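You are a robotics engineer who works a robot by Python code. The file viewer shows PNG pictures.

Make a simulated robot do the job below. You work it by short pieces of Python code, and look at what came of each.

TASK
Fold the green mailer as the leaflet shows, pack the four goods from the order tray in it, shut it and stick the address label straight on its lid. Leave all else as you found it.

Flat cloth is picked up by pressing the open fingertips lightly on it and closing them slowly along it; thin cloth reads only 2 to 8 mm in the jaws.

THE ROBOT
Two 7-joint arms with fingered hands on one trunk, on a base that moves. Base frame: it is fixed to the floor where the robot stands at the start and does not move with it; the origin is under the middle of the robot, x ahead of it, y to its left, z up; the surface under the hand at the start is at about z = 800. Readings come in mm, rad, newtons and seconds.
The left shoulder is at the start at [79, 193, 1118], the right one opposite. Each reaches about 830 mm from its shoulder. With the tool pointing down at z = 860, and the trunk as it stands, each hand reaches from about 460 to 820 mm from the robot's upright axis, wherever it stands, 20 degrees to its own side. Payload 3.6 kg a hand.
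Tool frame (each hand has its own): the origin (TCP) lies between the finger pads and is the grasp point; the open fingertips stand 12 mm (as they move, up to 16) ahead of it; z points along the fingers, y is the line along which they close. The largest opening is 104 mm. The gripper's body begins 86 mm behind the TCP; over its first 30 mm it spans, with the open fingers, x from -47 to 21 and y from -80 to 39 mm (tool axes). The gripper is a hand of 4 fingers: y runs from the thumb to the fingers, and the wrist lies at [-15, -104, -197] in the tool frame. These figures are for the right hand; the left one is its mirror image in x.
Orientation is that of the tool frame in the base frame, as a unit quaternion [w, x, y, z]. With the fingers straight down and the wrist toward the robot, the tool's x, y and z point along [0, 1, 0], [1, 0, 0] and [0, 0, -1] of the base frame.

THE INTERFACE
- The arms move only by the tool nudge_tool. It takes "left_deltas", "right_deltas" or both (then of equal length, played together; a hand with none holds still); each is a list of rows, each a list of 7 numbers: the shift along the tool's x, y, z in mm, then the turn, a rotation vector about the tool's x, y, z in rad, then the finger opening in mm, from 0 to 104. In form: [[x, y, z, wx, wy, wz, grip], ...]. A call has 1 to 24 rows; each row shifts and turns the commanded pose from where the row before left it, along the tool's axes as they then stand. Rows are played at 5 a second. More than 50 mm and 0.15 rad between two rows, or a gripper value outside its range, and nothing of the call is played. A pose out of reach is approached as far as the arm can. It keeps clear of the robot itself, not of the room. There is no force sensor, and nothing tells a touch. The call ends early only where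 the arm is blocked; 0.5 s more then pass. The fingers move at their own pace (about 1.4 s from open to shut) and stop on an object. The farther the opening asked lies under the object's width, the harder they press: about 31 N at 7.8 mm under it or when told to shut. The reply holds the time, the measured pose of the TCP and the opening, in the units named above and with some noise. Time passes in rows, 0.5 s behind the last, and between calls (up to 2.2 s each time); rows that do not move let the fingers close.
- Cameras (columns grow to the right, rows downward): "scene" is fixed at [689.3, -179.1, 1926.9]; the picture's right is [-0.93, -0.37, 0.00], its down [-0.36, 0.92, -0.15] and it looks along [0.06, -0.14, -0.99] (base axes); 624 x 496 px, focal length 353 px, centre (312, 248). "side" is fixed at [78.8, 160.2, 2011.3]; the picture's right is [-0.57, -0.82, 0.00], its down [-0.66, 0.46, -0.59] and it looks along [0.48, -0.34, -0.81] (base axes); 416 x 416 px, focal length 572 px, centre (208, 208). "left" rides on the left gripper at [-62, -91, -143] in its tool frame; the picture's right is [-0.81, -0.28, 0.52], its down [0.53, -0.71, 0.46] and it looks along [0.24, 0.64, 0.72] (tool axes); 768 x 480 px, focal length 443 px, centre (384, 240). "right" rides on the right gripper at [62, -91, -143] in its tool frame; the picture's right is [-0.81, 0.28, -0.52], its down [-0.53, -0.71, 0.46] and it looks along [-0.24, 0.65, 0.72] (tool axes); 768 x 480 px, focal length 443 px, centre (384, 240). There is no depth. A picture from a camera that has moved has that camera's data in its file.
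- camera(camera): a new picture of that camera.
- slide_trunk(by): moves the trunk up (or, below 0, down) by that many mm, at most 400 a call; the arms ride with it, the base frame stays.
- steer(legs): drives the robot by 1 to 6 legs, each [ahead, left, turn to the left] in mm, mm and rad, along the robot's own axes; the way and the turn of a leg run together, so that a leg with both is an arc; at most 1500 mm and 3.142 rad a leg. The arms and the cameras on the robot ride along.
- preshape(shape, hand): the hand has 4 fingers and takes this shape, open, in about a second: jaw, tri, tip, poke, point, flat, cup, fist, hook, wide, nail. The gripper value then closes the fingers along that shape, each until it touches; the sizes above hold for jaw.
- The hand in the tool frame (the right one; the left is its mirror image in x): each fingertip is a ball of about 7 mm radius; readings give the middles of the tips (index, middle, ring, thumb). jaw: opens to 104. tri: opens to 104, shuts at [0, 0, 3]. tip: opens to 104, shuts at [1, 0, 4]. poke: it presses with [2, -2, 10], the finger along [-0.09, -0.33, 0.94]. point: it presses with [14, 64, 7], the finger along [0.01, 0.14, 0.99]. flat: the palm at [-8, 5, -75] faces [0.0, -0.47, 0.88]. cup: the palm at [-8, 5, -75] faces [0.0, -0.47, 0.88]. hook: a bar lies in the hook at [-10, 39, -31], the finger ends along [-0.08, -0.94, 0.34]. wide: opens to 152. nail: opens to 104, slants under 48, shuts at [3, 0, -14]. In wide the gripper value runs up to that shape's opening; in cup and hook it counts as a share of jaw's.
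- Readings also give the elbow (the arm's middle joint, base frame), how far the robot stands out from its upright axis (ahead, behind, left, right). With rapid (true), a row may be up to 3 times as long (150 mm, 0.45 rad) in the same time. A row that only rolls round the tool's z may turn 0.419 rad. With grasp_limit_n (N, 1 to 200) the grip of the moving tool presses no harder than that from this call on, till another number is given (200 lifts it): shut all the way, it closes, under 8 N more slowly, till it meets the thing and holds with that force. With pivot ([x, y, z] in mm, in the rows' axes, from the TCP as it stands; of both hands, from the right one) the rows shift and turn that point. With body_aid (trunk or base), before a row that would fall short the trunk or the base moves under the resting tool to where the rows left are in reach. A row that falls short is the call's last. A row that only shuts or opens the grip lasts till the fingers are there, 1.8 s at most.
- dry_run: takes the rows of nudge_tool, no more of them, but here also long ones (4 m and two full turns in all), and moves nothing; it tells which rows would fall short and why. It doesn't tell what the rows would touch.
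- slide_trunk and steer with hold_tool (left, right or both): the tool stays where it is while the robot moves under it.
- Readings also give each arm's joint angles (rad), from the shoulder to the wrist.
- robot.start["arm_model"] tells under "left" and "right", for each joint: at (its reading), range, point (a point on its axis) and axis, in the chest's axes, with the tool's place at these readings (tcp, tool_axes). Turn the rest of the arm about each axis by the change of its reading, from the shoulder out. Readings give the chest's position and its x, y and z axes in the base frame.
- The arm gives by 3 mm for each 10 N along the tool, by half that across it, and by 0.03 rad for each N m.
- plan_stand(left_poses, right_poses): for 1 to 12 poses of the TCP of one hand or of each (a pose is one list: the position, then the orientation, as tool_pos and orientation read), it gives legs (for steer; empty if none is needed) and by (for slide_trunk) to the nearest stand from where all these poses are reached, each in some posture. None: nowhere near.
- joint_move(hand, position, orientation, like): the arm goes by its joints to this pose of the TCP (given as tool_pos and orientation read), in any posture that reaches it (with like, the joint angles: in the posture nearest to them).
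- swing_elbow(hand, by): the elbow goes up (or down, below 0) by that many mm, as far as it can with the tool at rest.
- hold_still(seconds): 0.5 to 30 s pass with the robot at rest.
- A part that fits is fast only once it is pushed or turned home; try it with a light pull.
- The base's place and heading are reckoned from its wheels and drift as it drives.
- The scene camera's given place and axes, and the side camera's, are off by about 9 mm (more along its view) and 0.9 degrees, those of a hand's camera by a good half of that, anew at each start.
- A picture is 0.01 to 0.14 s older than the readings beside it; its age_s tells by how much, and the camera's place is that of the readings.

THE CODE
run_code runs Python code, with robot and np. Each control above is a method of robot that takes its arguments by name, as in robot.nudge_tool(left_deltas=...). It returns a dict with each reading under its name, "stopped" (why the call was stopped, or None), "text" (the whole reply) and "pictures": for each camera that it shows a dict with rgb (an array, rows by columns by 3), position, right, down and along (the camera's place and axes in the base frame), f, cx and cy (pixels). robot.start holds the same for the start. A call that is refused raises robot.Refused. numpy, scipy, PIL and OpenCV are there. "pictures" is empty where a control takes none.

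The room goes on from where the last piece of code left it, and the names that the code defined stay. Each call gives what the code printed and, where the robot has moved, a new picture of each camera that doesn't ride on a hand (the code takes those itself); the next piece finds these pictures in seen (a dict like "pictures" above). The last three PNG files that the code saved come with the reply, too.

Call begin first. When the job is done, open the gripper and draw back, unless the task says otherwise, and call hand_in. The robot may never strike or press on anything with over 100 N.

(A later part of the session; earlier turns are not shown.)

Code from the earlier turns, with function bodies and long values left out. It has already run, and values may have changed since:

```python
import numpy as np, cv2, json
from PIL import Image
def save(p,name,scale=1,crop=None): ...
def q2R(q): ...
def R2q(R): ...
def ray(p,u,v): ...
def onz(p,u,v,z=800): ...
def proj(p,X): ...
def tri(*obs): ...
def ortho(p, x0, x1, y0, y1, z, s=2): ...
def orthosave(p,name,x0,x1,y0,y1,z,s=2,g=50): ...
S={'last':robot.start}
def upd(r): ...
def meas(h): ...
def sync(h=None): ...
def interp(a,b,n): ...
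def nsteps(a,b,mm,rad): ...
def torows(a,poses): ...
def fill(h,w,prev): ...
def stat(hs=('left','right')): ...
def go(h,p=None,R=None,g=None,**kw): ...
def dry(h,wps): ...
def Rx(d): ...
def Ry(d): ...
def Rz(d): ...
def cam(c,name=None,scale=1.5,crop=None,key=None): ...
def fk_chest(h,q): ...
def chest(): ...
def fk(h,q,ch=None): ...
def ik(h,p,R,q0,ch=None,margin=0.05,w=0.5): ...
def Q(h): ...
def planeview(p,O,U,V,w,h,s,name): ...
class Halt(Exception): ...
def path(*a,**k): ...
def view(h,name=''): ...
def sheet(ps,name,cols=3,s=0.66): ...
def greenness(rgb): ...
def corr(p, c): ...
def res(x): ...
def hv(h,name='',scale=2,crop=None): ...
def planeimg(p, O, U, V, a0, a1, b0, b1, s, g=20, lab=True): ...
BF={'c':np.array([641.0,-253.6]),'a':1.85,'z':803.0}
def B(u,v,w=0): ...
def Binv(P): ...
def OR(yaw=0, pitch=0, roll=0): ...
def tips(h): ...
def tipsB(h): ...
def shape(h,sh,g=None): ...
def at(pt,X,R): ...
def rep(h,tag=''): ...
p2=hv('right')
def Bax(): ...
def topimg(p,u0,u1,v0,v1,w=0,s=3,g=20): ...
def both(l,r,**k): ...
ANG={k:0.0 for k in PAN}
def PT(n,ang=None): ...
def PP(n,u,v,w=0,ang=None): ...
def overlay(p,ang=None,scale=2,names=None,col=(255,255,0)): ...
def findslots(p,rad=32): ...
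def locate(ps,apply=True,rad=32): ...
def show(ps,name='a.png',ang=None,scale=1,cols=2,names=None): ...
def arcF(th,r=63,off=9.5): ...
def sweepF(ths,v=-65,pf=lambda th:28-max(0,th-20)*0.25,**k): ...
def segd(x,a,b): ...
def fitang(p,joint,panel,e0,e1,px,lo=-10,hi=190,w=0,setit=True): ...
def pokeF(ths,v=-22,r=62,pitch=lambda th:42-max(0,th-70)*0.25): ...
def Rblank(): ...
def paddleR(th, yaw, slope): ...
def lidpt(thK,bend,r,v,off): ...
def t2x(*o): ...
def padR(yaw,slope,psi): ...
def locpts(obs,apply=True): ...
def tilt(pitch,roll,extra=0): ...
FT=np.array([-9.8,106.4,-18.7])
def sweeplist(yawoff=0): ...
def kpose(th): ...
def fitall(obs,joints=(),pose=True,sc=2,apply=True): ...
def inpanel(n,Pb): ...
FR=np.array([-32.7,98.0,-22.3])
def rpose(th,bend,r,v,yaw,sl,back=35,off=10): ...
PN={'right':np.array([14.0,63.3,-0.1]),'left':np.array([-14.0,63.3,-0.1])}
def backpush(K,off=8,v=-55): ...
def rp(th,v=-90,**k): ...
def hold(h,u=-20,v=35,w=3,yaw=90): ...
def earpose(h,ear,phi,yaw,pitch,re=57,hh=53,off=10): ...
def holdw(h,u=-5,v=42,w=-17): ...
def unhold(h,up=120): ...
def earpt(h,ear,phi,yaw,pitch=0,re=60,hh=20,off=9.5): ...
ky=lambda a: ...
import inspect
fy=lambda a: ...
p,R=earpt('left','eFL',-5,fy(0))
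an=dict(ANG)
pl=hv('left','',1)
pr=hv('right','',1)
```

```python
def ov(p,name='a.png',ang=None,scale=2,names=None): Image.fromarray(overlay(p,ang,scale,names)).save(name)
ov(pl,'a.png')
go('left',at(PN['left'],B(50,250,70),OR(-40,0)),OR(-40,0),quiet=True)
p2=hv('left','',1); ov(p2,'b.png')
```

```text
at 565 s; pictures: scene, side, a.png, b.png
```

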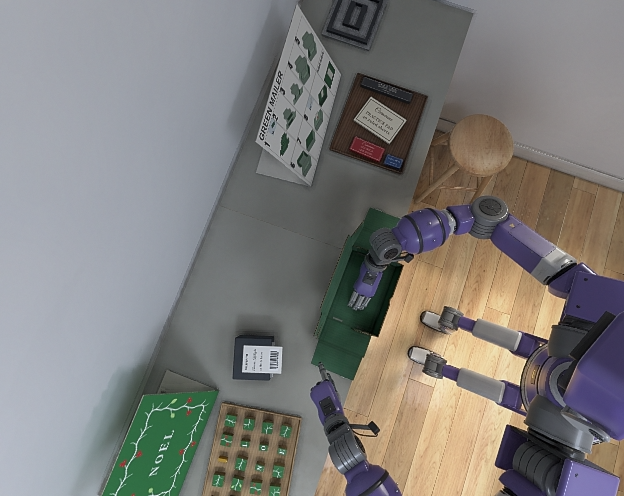

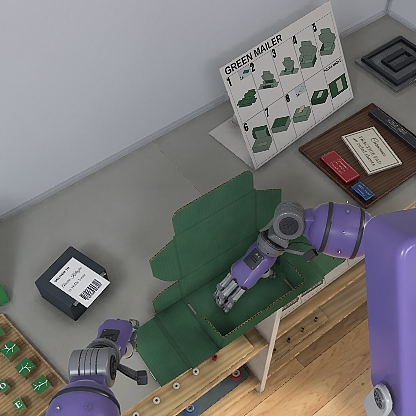

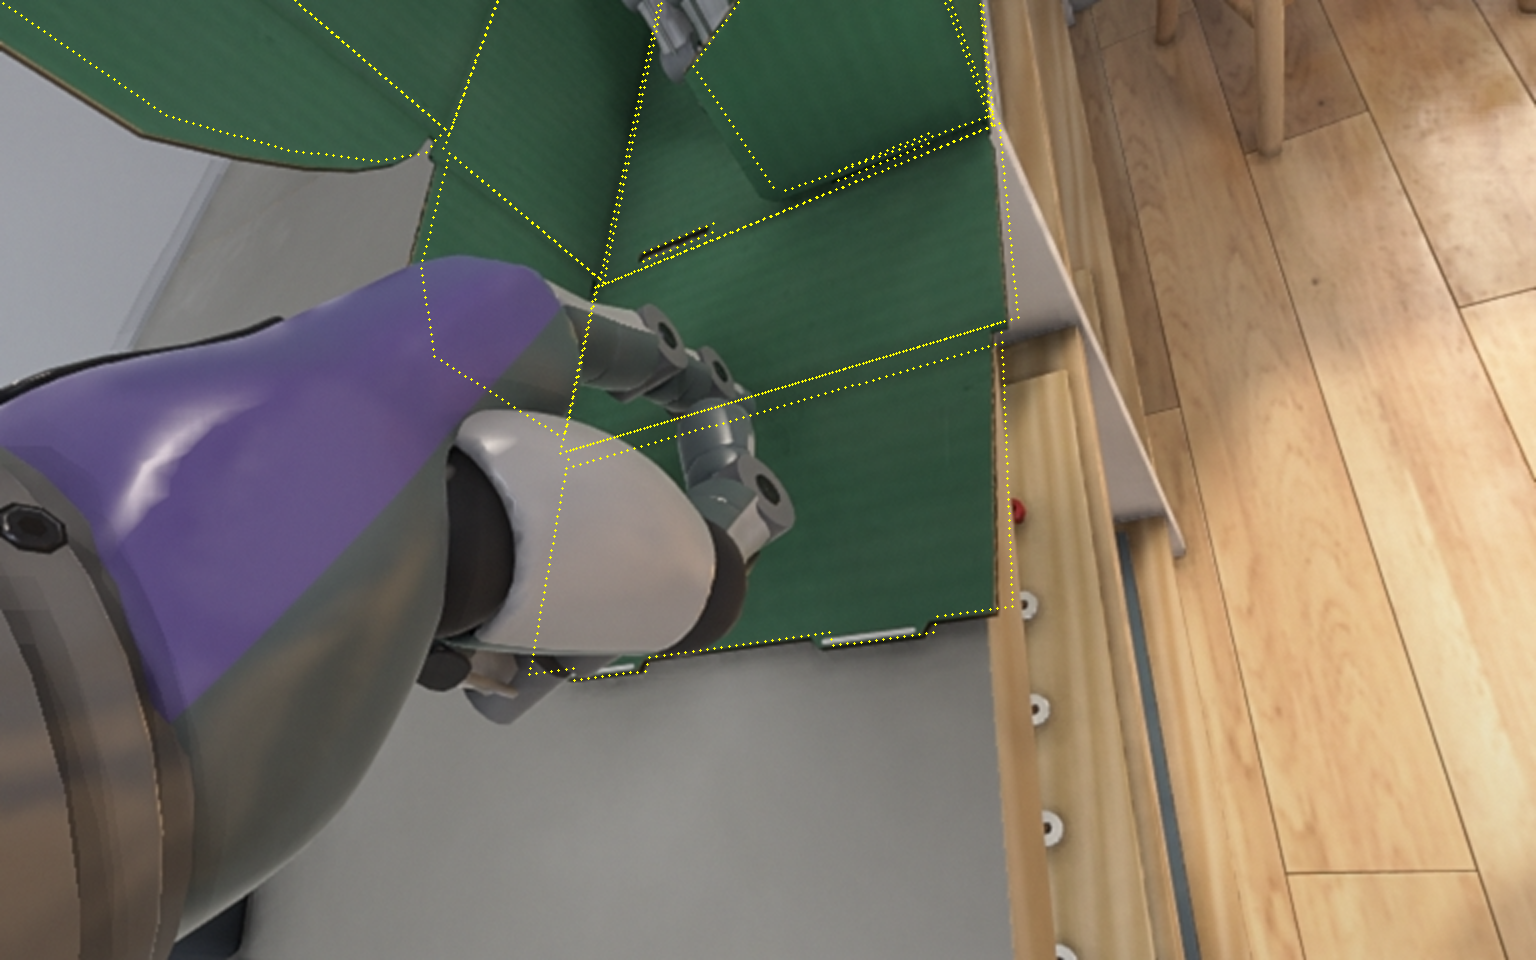

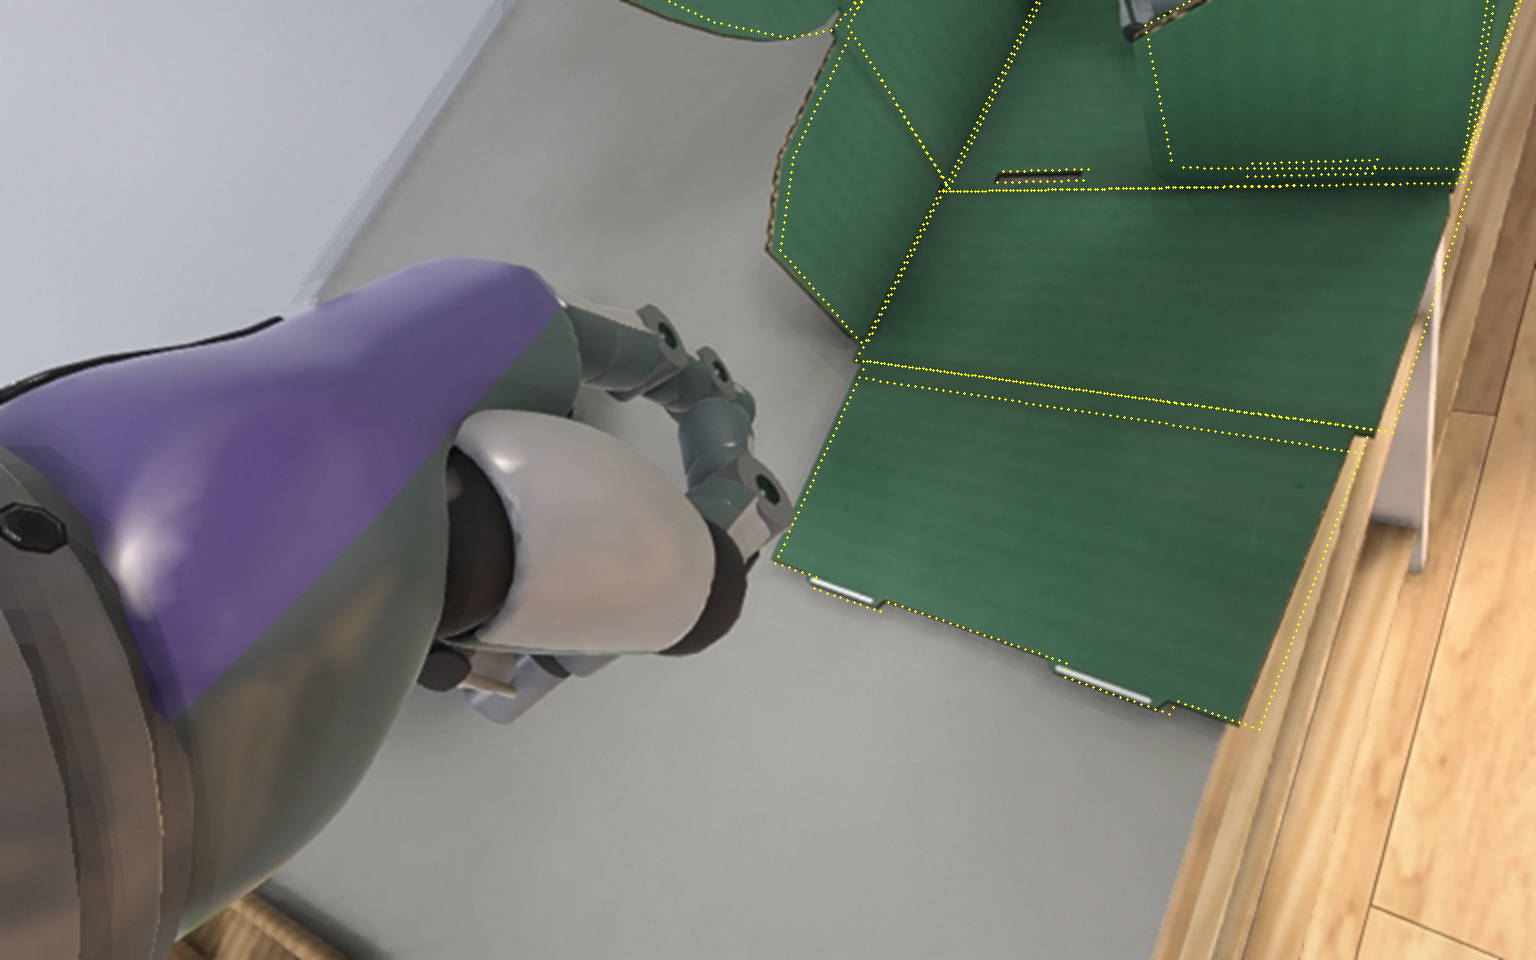

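```python
fitall([(p2,(773,561),'IL',(71,268.5)),(p2,(1242,724),'IL',(-71,268.5)),(p2,(1374,432),'SL',(-78,191.3)),(p2,(1039,176),'base',(40.4,111.4)),(p2,(770,248),'eKL',(131,187)),(p2,(780,155),'eKL',(143.5,162)),(pl,(676,244),'base',(40.4,111.4))],joints=('K',),apply=False)
BF['c']=BF['c']+[1.5,0.3]; BF['a']-=0.3; ANG['K']=84.5
ky=lambda a: np.interp(a,[0,45,90,128],[66,70,74,72])
R=OR(-66,0)
go('left',at(PN['left'],B(70,225,30),R),R,quiet=True)
go('left',at(PN['left'],B(96,212,24),R),R,quiet=True); rep('left')
p,R=earpt('left','eKL',-6,ky(0),re=61,hh=20); go('left',p,R,mm=15,quiet=True); rep('left')
path(L=[earpt('left','eKL',a,ky(a),re=61,hh=20)+(None,) for a in [2,10,18,26,34,42,50,58]],quiet=True,tol=10); rep('left'); rep('right')
pl=hv('left','',1); pr=hv('right','',1); an=dict(ANG); an['eKL']=58; show([pl,pr],ang=an)
```

```text
pose [ 538.8 -261.2] 0.44 {'K': np.float64(82.5)} res [-2. -2. -0.  1.  2. -0. -1. -1. -0.  0.  0.  1. -1. -0.]
 l err [-0.9  0.1  0.7] [ 0.002  0.002 -0.001] idx [ 94.4 212.2  25. ] thumb [ 77.5 240.1  51.6] w 0.3
 l err [-2.8  1.4  0.6] [ 0.002  0.    -0.001] idx [ 89.6 176.2  18.4] thumb [ 72.6 204.1  44.9] w 0.3
 l err [ 0.4 -0.   0.1] [ 0.005 -0.003  0.007] idx [ 32.2 155.6  22.3] thumb [ 16.9 183.7  50.2] w 96.0
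 r err [ 0.6  1.8 10.7] [ 0.024 -0.01   0.001] idx [-12.4  51.7   9.2] thumb [ -5.7 -90.1   6.6] w 127.6
at 570 s; pictures: scene, side, a.png
```

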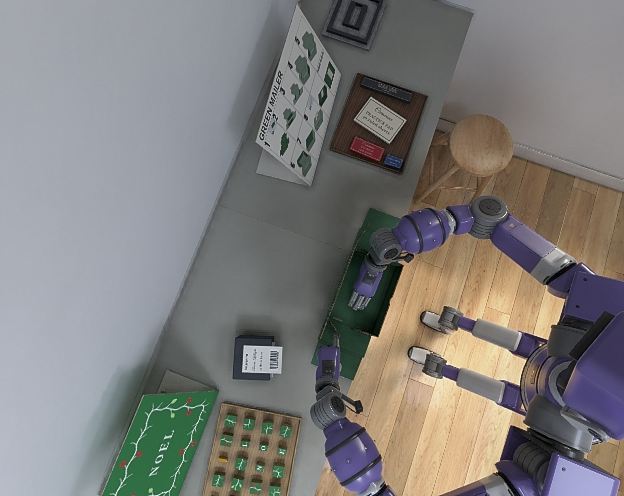

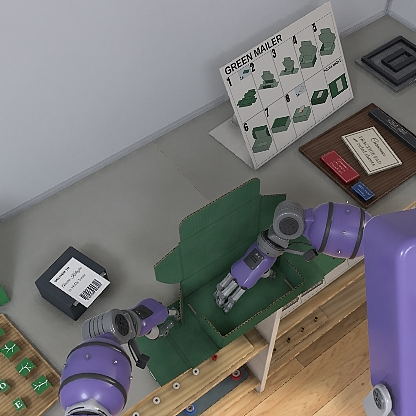

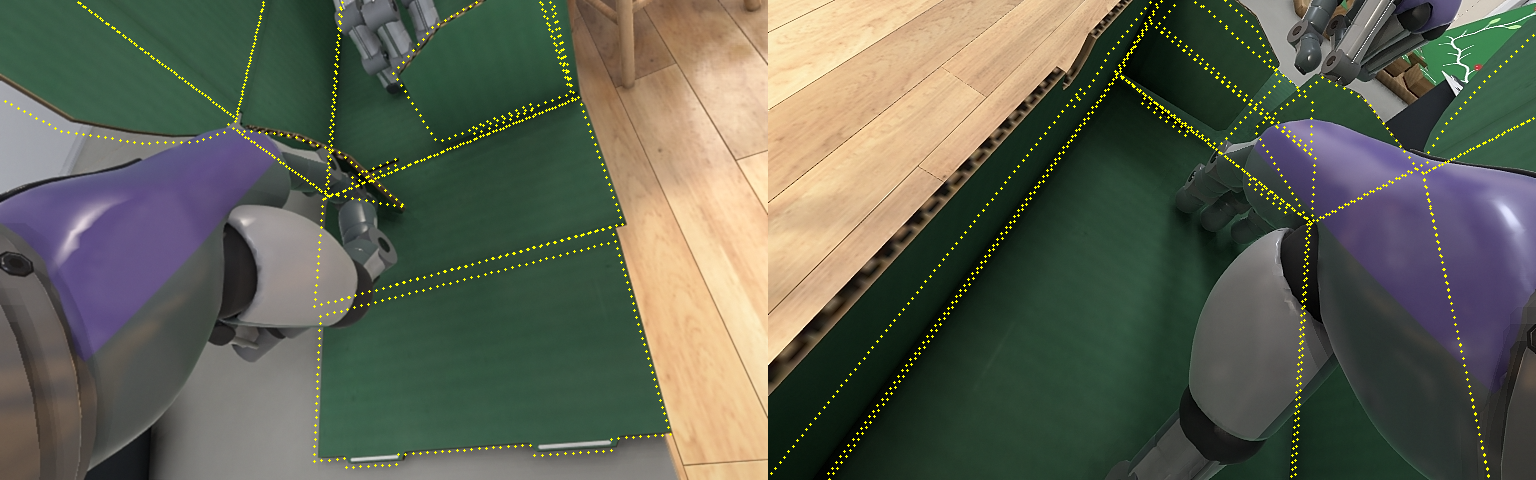

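```python
ANG['K']=87
path(L=[earpt('left','eKL',a,ky(a),re=61,hh=20)+(None,) for a in [66,74,82,90,98,106]],quiet=True,tol=10); rep('left'); rep('right')
path(L=[earpt('left','eKL',a,ky(a),re=61,hh=20)+(None,) for a in [113,120,127]],quiet=True,tol=10); rep('left'); rep('right')
pl=hv('left','',1); an=dict(ANG); an['eKL']=127; ov(pl,'b.png',an,1)
path(L=[earpt('left','eKL',a,ky(a),re=61,hh=20)+(None,) for a in [118,108,98,88,78,68]],quiet=True,tol=10)
R=OR(-66,0); go('left',at(PN['left'],B(20,200,50),R),R,quiet=True)
go('left',at(PN['left'],B(20,200,110),R),R,quiet=True)
ANG['eKL']=90
pl=hv('left','',1); ov(pl,'a.png')
```

```text
l err [-1.6  1.   0.3] [ 0.002  0.    -0.005] idx [ 14.  107.3  21.5] thumb [  0.8 137.3  49.3] w 0.0
 r err [ 0.4  2.  10.6] [ 0.024 -0.01   0.003] idx [-12.7  51.9   9.1] thumb [ -5.7 -89.9   6.5] w 127.6
 l err [-0.5  0.2 -0.7] [ 0.002  0.    -0.006] idx [22.7 86.  21.5] thumb [  8.5 114.9  47.9] w 0.0
 r err [ 0.4  2.  10.6] [ 0.024 -0.01   0.001] idx [-12.6  51.9   9.1] thumb [ -5.9 -89.9   6.5] w 127.7
at 576 s; pictures: scene, side, b.png, a.png
```

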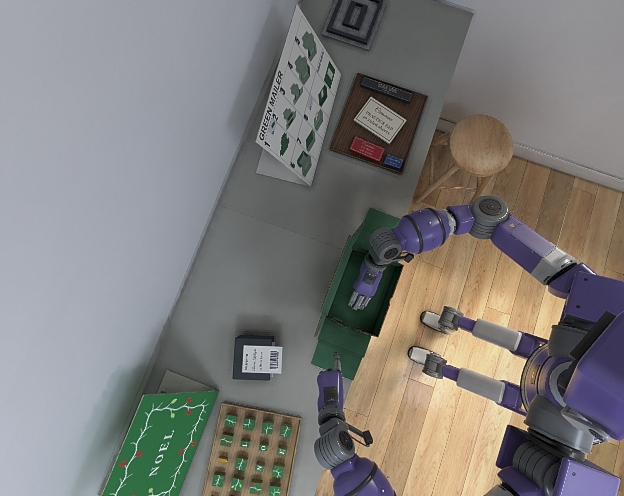

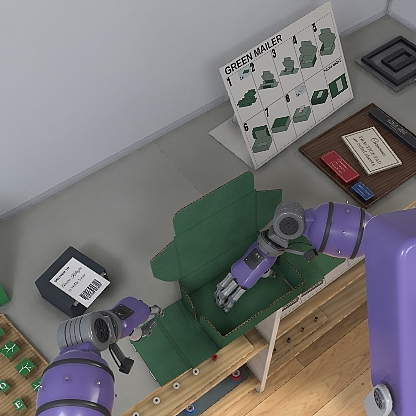

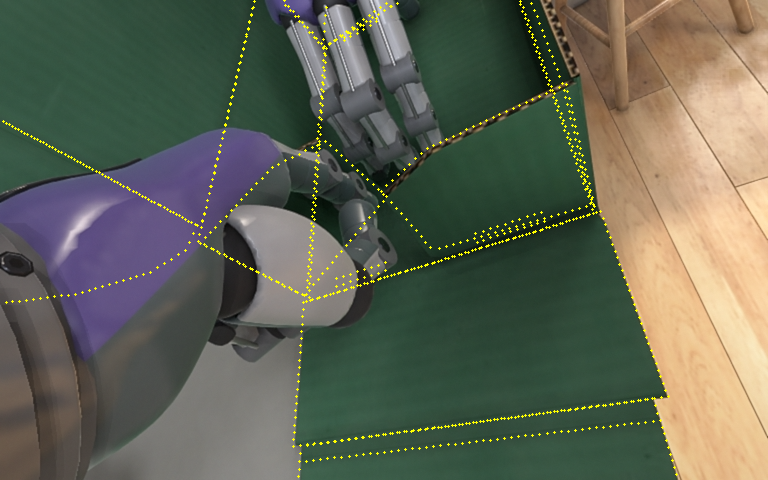

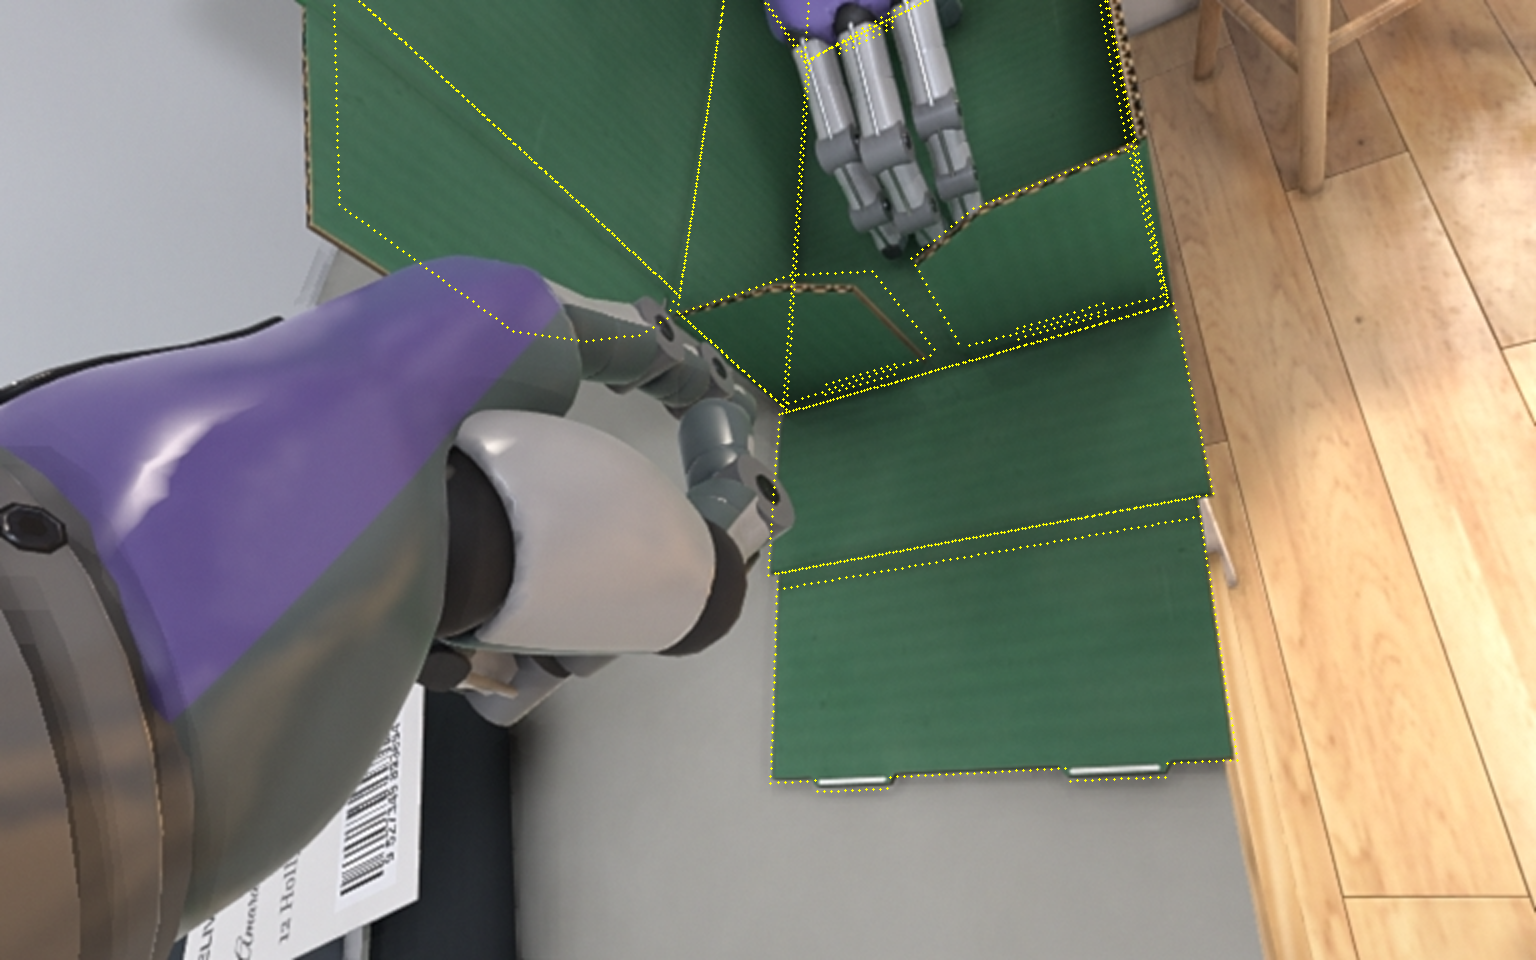

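```python
ANG['eKL']=85; ANG['K']=84
print([(j['range']) for j in robot.start['arm_model']['left']['joints']] if 'joints' in robot.start['arm_model']['left'] else robot.start['arm_model']['left'])
go('right',B(-5,-21,14),mm=8,quiet=True,tol=15)
go('right',B(-50,-21,12),OR(88,0,15),quiet=True); rep('right')
go('right',B(-79.5,-21,12),mm=5,quiet=True); rep('right')
go('right',B(-55,-21,14),quiet=True)
BF['c']=B(-15,0)[:2]
go('left',at(PN['left'],B(20,210,130),OR(-66,0)),quiet=True)
pl=hv('left','',1); ov(pl,'a.png')
```

```text
{'at': [1.84935, 0.72571, -0.96168, 2.26771, 1.00182, -1.89246, 1.23726], 'range': [[-1.15192, 2.96706], [-0.40143, 2.56563], [-2.56563, 2.56563], [0.03491, 2.51327], [-2.86234, 2.86234], [-2.00713, 2.00713], [-3.00197, 3.00197]], 'point': [[20.0, 124.6, 0.0], [20.0, 192.6, 0.0], [87.3, 254.7, 19.2], [255.1, 381.8, 84.6], [261.3, 302.5, 139.5], [225.9, 127.0, 218.8], [277.1, 127.0, 198.7]], 'axis': [[0.0, -1.0, 0.0], [-0.2749, 0.0, 0.9615], [-0.7192, -0.6637, -0.2056], [0.5905, -0.428, -0.6842], [0.181, 0.8964, -0.4045], [-0.3445, -0.3275, -0.8798], [-0.9312, -0.0001, 0.3646]], 'slides': [False, False, False, False, False, False, False], 'tcp': [418.2, 112.0, 105.5], 'tool_axes': [[-0.0001, 1.0, -0.0001], [0.8516, 0.0001, 0.5243], [0.5243, 0.0, -0.8516]]}
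 r err [ 0.4 -0.7  1.7] [0.001 0.003 0.001] idx [-51.8  49.8  20.1] thumb [-51.5 -93.   20.1] w 128.4
 r err [-1.3 -0.7 -0.6] [0.001 0.001 0.001] idx [-83.   49.9  17.8] thumb [-80.7 -92.9  17.1] w 128.5
at 581 s; pictures: scene, side, a.png
```

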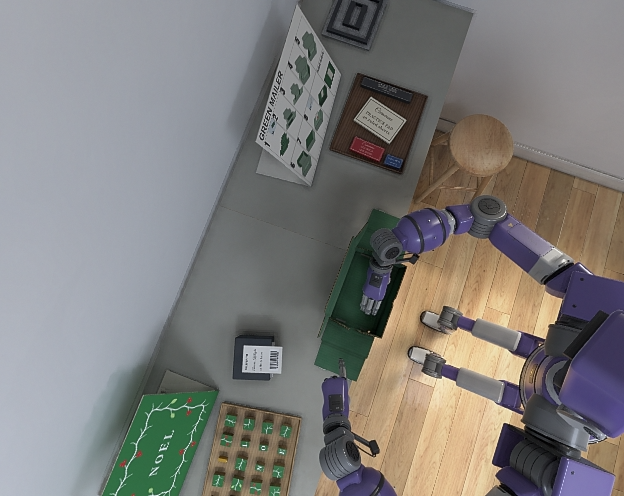

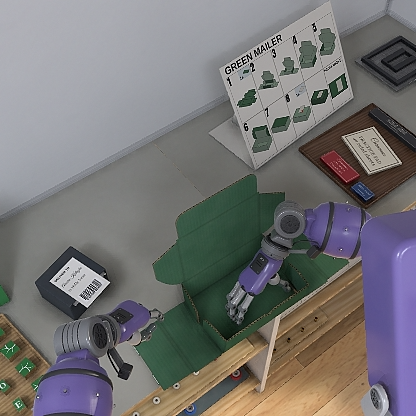

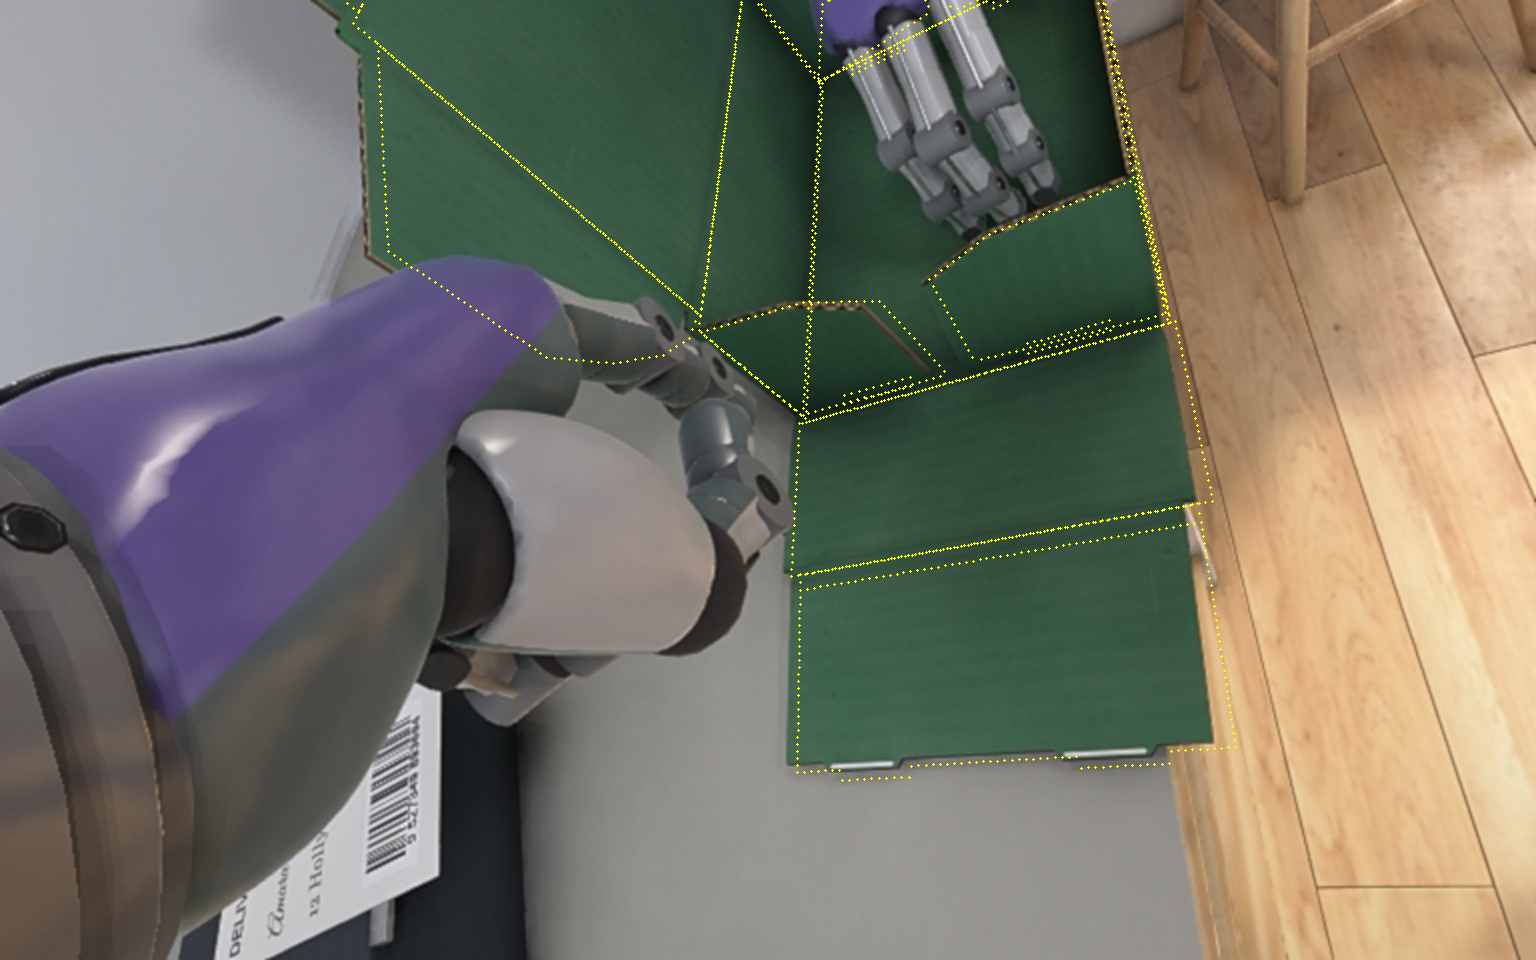

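```python
go('right',B(0,-21,70),OR(90,0),quiet=True)
pr=hv('right','',1); ov(pr,'b.png')
fitall([(pl,(788,764),'IL',(71,268.5)),(pl,(1213,741),'IL',(-71,268.5)),(pl,(1195,501),'SL',(-78,191.3)),(pl,(785,572),'SL',(78,191.3)),(pl,(1166,322),'SL',(-78,117.5)),(pl,(797,423),'SL',(78,117.5))])
for px in [(1172,760),(1205,960)]: print(Binv(onz(pl,px[0]/2,px[1]/2,800)))
go('left',B(-120,260,130),OR(-40,15),quiet=True)
shape('left','flat'); print(S['last']['left_fingertips'],S['last']['left_width'],FT,FR)
```

```text
pose [ 526.5 -263.1] 0.04 {} res [-1.  0.  1.  1.  1. -1. -1. -0. -1. -0. -2. -2.]
[-58.511 271.994  -3.   ]
[-59.49  323.528  -3.   ]
[[-10.9, 93.0, -20.9], [11.4, 102.6, -14.9], [31.6, 91.1, -17.8], [-42.4, 55.5, -47.6]] 96.1 [ -9.8 106.4 -18.7] [-32.7  98.  -22.3]
at 585 s; pictures: scene, side, b.png
```

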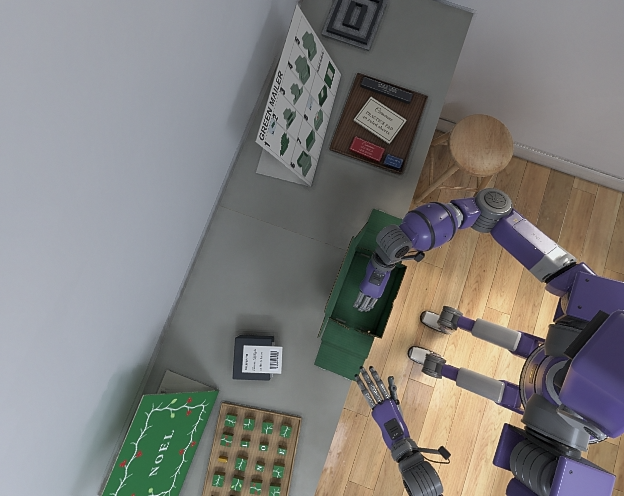

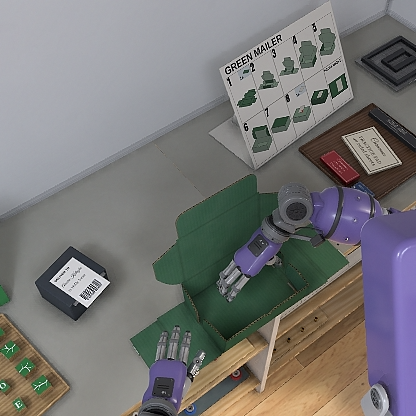

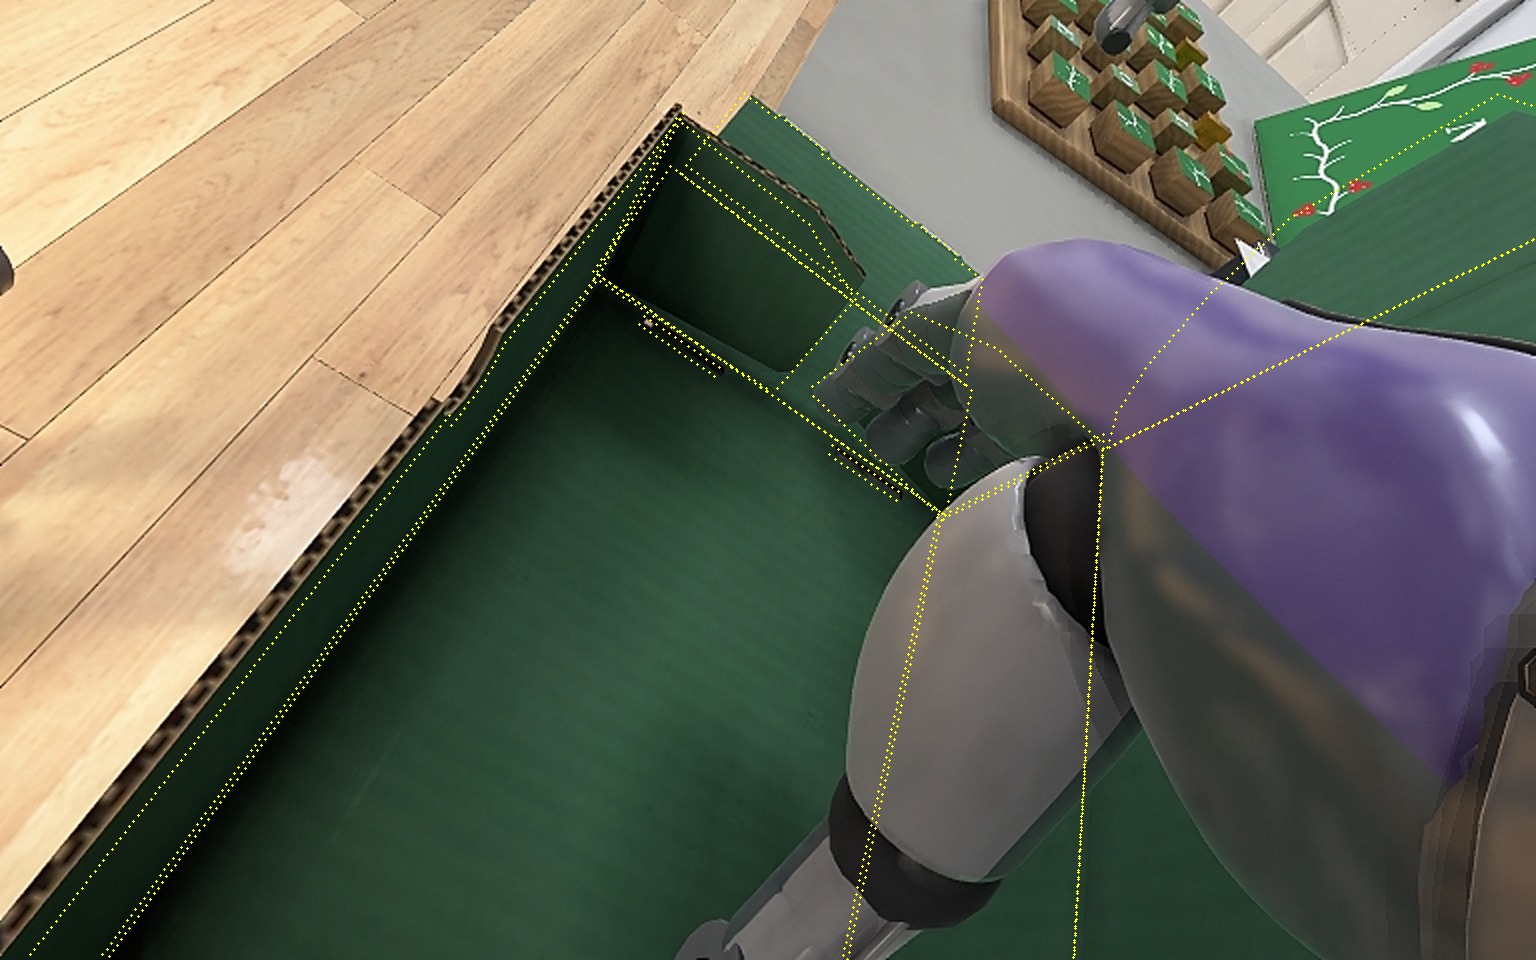

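```python
go('right',B(0,-21,12),mm=20,quiet=True)
go('right',B(0,-21,-8),mm=3,quiet=True,tol=15); rep('right')
TL=np.array(S['last']['left_fingertips']); print(TL)
q0=np.array(S['last']['left_joint angles']); print(q0)
for yaw in (-25,-40,-55):
  for pitch in (20,28,36):
    R=OR(yaw,pitch); p=at(TL[1],B(-68,185,-12),R)
    q,e,er=ik('left',p,R,q0); wr=p+R@[15,-104,-197]
    print(yaw,pitch,q.round(2),round(e,1),round(er,3),'wrist',wr.round(0),'elbow',np.round(fk('left',q)[2][3]) if True else '', 'tips',[Binv(p+R@t).round(0).tolist() for t in TL])
```

```text
r err [ 1.7  0.2 10.8] [ 0.02  -0.012 -0.002] idx [-5.1 50.5  9. ] thumb [  1.4 -92.4   6.5] w 127.9
[[-11.6  95.7 -24.2]
 [ 10.3 105.5 -18.9]
 [ 32.5  97.2 -23.8]
 [-40.8  56.8 -46.6]]
[ 2.29   1.667 -1.864  2.457  1.347 -0.609  0.155]
-25 20 [ 1.36  1.29 -1.87  2.35 -0.61 -0.78  1.71] 0.0 0.0 wrist [227.  35. 887.] elbow [ 156.  269. 1042.] tips [[-87.0, 170.0, -10.0], [-68.0, 185.0, -12.0], [-67.0, 209.0, -10.0], [-140.0, 162.0, -3.0]]
-25 28 [ 1.36  1.23 -1.98  2.24 -0.95 -0.86  1.98] 0.0 0.0 wrist [217.  39. 850.] elbow [ 166.  262. 1029.] tips [[-87.0, 170.0, -12.0], [-68.0, 185.0, -12.0], [-67.0, 209.0, -12.0], [-140.0, 162.0, -10.0]]
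-25 36 [ 1.26  1.16 -1.95  2.11 -1.21 -0.94  2.16] 0.0 0.0 wrist [212.  42. 812.] elbow [ 170.  252. 1007.] tips [[-87.0, 170.0, -13.0], [-68.0, 185.0, -12.0], [-67.0, 209.0, -13.0], [-140.0, 162.0, -18.0]]
-40 20 [ 1.07  1.4  -1.44  2.21 -0.62 -0.27  1.61] 0.0 0.0 wrist [264.  91. 887.] elbow [ 124.  279. 1057.] tips [[-91.0, 175.0, -10.0], [-68.0, 185.0, -12.0], [-61.0, 208.0, -10.0], [-143.0, 181.0, -3.0]]
-40 28 [ 1.63  1.31 -2.16  2.1   1.79  0.51 -0.78] 0.0 0.0 wrist [255.  98. 850.] elbow [ 164.  272. 1063.] tips [[-91.0, 175.0, -12.0], [-68.0, 185.0, -12.0], [-61.0, 208.0, -12.0], [-144.0, 182.0, -10.0]]
-40 36 [ 1.44  1.24 -2.04  1.98  1.52  0.67 -0.56] 0.0 0.0 wrist [251. 102. 812.] elbow [ 169.  264. 1037.] tips [[-91.0, 175.0, -13.0], [-68.0, 185.0, -12.0], [-61.0, 208.0, -13.0], [-144.0, 182.0, -18.0]]
-55 20 [ 2.05  1.32 -2.41  2.01  0.85  0.2   0.18] 0.0 0.0 wrist [314. 136. 887.] elbow [ 174.  274. 1099.] tips [[-92.0, 181.0, -10.0], [-68.0, 185.0, -12.0], [-55.0, 205.0, -10.0], [-142.0, 201.0, -3.0]]
-55 28 [ 1.8   1.29 -2.23  1.91  0.88  0.41  0.1 ] 0.0 0.0 wrist [308. 144. 850.] elbow [ 176.  270. 1075.] tips [[-92.0, 182.0, -12.0], [-68.0, 185.0, -12.0], [-55.0, 206.0, -12.0], [-142.0, 202.0, -10.0]]
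-55 36 [ 1.63  1.22 -2.16  1.78  0.91  0.63  0.05] 0.0 0.0 wrist [305. 149. 812.] elbow [ 187.  261. 1052.] tips [[-92.0, 181.0, -13.0], [-68.0, 185.0, -12.0], [-55.0, 206.0, -13.0], [-142.0, 201.0, -18.0]]
at 588 s; pictures: scene, side
```

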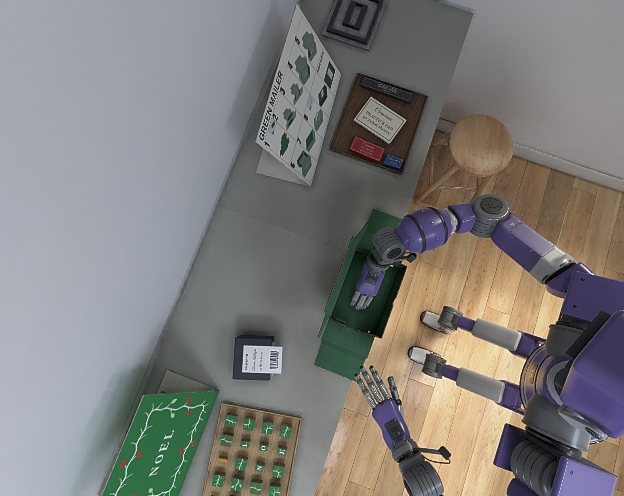

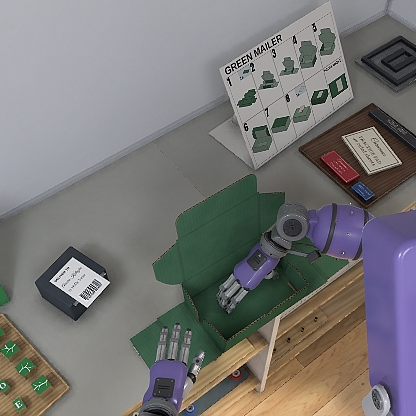

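```python
def sidephi(X,s_=1,r=7):
    # angle of the side panel when it rests on a ball at X (blank coords)
    dv=s_*X[1]-117.5; dw=X[2]+1; d=np.hypot(dv,dw); return np.degrees(np.arctan2(dw,dv)+np.arcsin((r+2)/d)),d
def flatpose(h,X,yaw,pitch,roll,T):
    s_=1 if h=='left' else -1
    R=OR(-s_*yaw,pitch,s_*roll); return at(T[1],B(X[0],s_*X[1],X[2]),R),R
def arcv(phi,r): return 117.5+r*np.cos(np.radians(phi)),-1+r*np.sin(np.radians(phi))
W=[((-110,172,-26),25,24,26),((-68,172,-26),25,24,26),((-68,172,-10),25,24,26),((-68,173,4),25,24,26),((-68,174,18),25,24,28),((-56,175,20),25,24,28),((-42,176,22),25,24,28)]
for a in (28,36,44,52,60,66): W.append(((-42,)+arcv(a,66),25+(a-20)*0.4,24,28-(a-20)*0.4))
for X,y,p_,r_ in W:
    p,R=flatpose('left',X,y,p_,r_,TL)
    print([ (Binv(p+R@t).round(0).tolist(),round(sidephi(Binv(p+R@t))[0])) for t in TL])
wp=[flatpose('left',*w,TL)+(None,) for w in W]
pre=flatpose('left',(-125,185,60),25,24,26,TL)+(None,)
d=dry('left',[pre]+wp)
```

```text
[([-129.0, 159.0, -35.0], -30), ([-110.0, 172.0, -26.0], -16), ([-110.0, 194.0, -15.0], -4), ([-181.0, 152.0, -43.0], -42)]
[([-87.0, 159.0, -35.0], -30), ([-68.0, 172.0, -26.0], -16), ([-68.0, 194.0, -15.0], -4), ([-139.0, 152.0, -43.0], -42)]
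[([-87.0, 159.0, -19.0], -12), ([-68.0, 172.0, -10.0], 0), ([-68.0, 194.0, 1.0], 8), ([-139.0, 152.0, -27.0], -26)]
[([-87.0, 160.0, -5.0], 7), ([-68.0, 173.0, 4.0], 14), ([-68.0, 195.0, 15.0], 18), ([-139.0, 153.0, -13.0], -6)]
[([-86.0, 161.0, 8.0], 24), ([-68.0, 174.0, 18.0], 27), ([-69.0, 195.0, 29.0], 28), ([-139.0, 154.0, -1.0], 14)]
[([-74.0, 162.0, 10.0], 26), ([-56.0, 175.0, 20.0], 29), ([-57.0, 196.0, 31.0], 28), ([-127.0, 155.0, 1.0], 17)]
[([-60.0, 163.0, 12.0], 28), ([-42.0, 176.0, 22.0], 30), ([-43.0, 197.0, 33.0], 29), ([-113.0, 156.0, 3.0], 19)]
[([-61.0, 163.0, 22.0], 36), ([-42.0, 176.0, 30.0], 36), ([-41.0, 198.0, 40.0], 33), ([-114.0, 159.0, 14.0], 31)]
[([-62.0, 159.0, 31.0], 47), ([-42.0, 171.0, 38.0], 44), ([-40.0, 193.0, 47.0], 38), ([-115.0, 158.0, 24.0], 43)]
[([-63.0, 154.0, 39.0], 57), ([-42.0, 165.0, 45.0], 52), ([-38.0, 187.0, 53.0], 43), ([-116.0, 155.0, 34.0], 53)]
[([-64.0, 148.0, 46.0], 66), ([-42.0, 158.0, 51.0], 60), ([-37.0, 181.0, 58.0], 49), ([-117.0, 152.0, 43.0], 61)]
[([-65.0, 141.0, 52.0], 75), ([-42.0, 150.0, 56.0], 68), ([-35.0, 173.0, 62.0], 55), ([-118.0, 148.0, 51.0], 68)]
[([-65.0, 136.0, 56.0], 81), ([-42.0, 144.0, 59.0], 74), ([-34.0, 167.0, 64.0], 59), ([-118.0, 145.0, 56.0], 72)]
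left hand would fall short: row 1, 2, 3, 4, 5, 6, 7, 8, 9 (row 1: joint 4 at its end (1 is at the shoulder); short by 139.0 mm and 0.489 rad; another posture of the arm reaches the last pose; with body_aid the robot looks for a place from which the rows are in reach)
left fingertips at the last pose, as now bent (base frame): [[461.0, -127.0, 860.0], [485.0, -119.0, 863.0], [492.0, -96.0, 868.0], [409.0, -117.0, 860.0]]
at 588 s; pictures: scene, side
```

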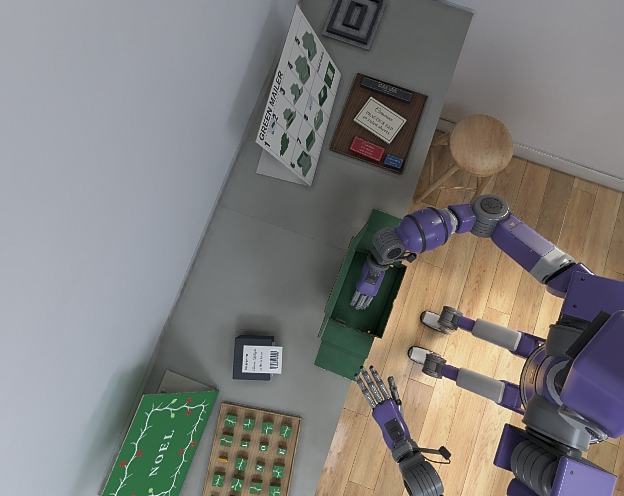

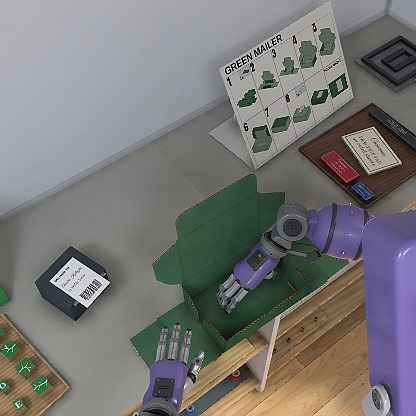

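```python
go('right',B(0,-21,30),mm=10,quiet=True,tol=15)
upd(robot.steer(legs=[[-85,0,0]],hold_tool='both')); print(S['last']['stopped']); sync('left'); sync('right'); stat()
print([l for l in S['last']['text'].split('\n') if l.startswith(('robot x','chest p'))])
d=dry('left',[pre]+wp)
```

```text
None
left pos [408.3  -5.  932.6] err [0. 0. 0.] rot err [0. 0. 0.] w 0.0 flat elbow [73.9, 280.3, 1134.4] q [2.264, 1.407, -1.852, 2.164, 1.443, -0.545, 0.096]
right pos [ 528.2 -285.8  832.9] err [0. 0. 0.] rot err [0. 0. 0.] w 127.4 wide elbow [278.7, -503.3, 1024.6] q [1.703, 0.386, -1.054, 0.991, 1.644, -1.347, -1.14]
['robot x, y, heading: [-82.8, -215.1, -0.001]', 'chest position: [-21.9, -217.4, 1138.9]']
every row is in reach
left fingertips at the last pose, as now bent (base frame): [[460.0, -128.0, 861.0], [484.0, -119.0, 864.0], [491.0, -96.0, 869.0], [408.0, -118.0, 861.0]]
at 591 s; pictures: scene, side
```

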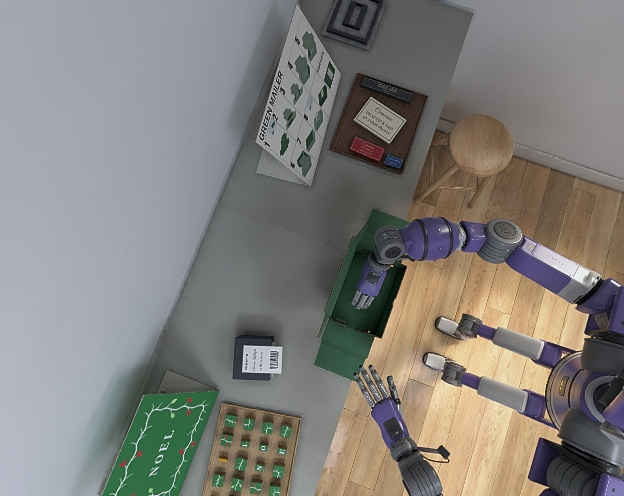

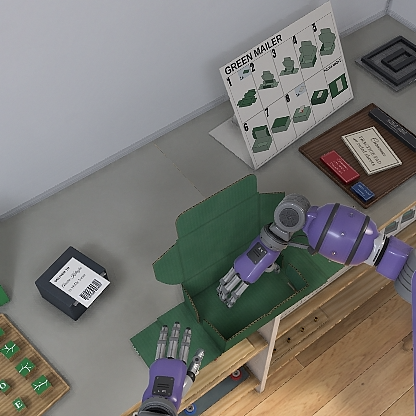

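```python
path(L=[pre,flatpose('left',(-115,172,0),25,24,26,TL)+(None,)],quiet=True); stat(['left'])
pl=hv('left','',1); ov(pl,'a.png')
print(S['last']['left_fingertips'])
```

```text
left pos [338.7 -37.9 746.3] err [0.5 0.4 1.9] rot err [-0.003  0.002  0.002] w 0.0 flat elbow [124.7, 241.2, 1025.5] q [1.503, 1.091, -2.016, 2.292, -0.628, -1.159, 1.386]
[[-11.6, 95.7, -24.2], [10.3, 105.5, -18.9], [32.5, 97.2, -23.8], [-40.1, 55.7, -46.4]]
at 593 s; pictures: scene, side, a.png
```

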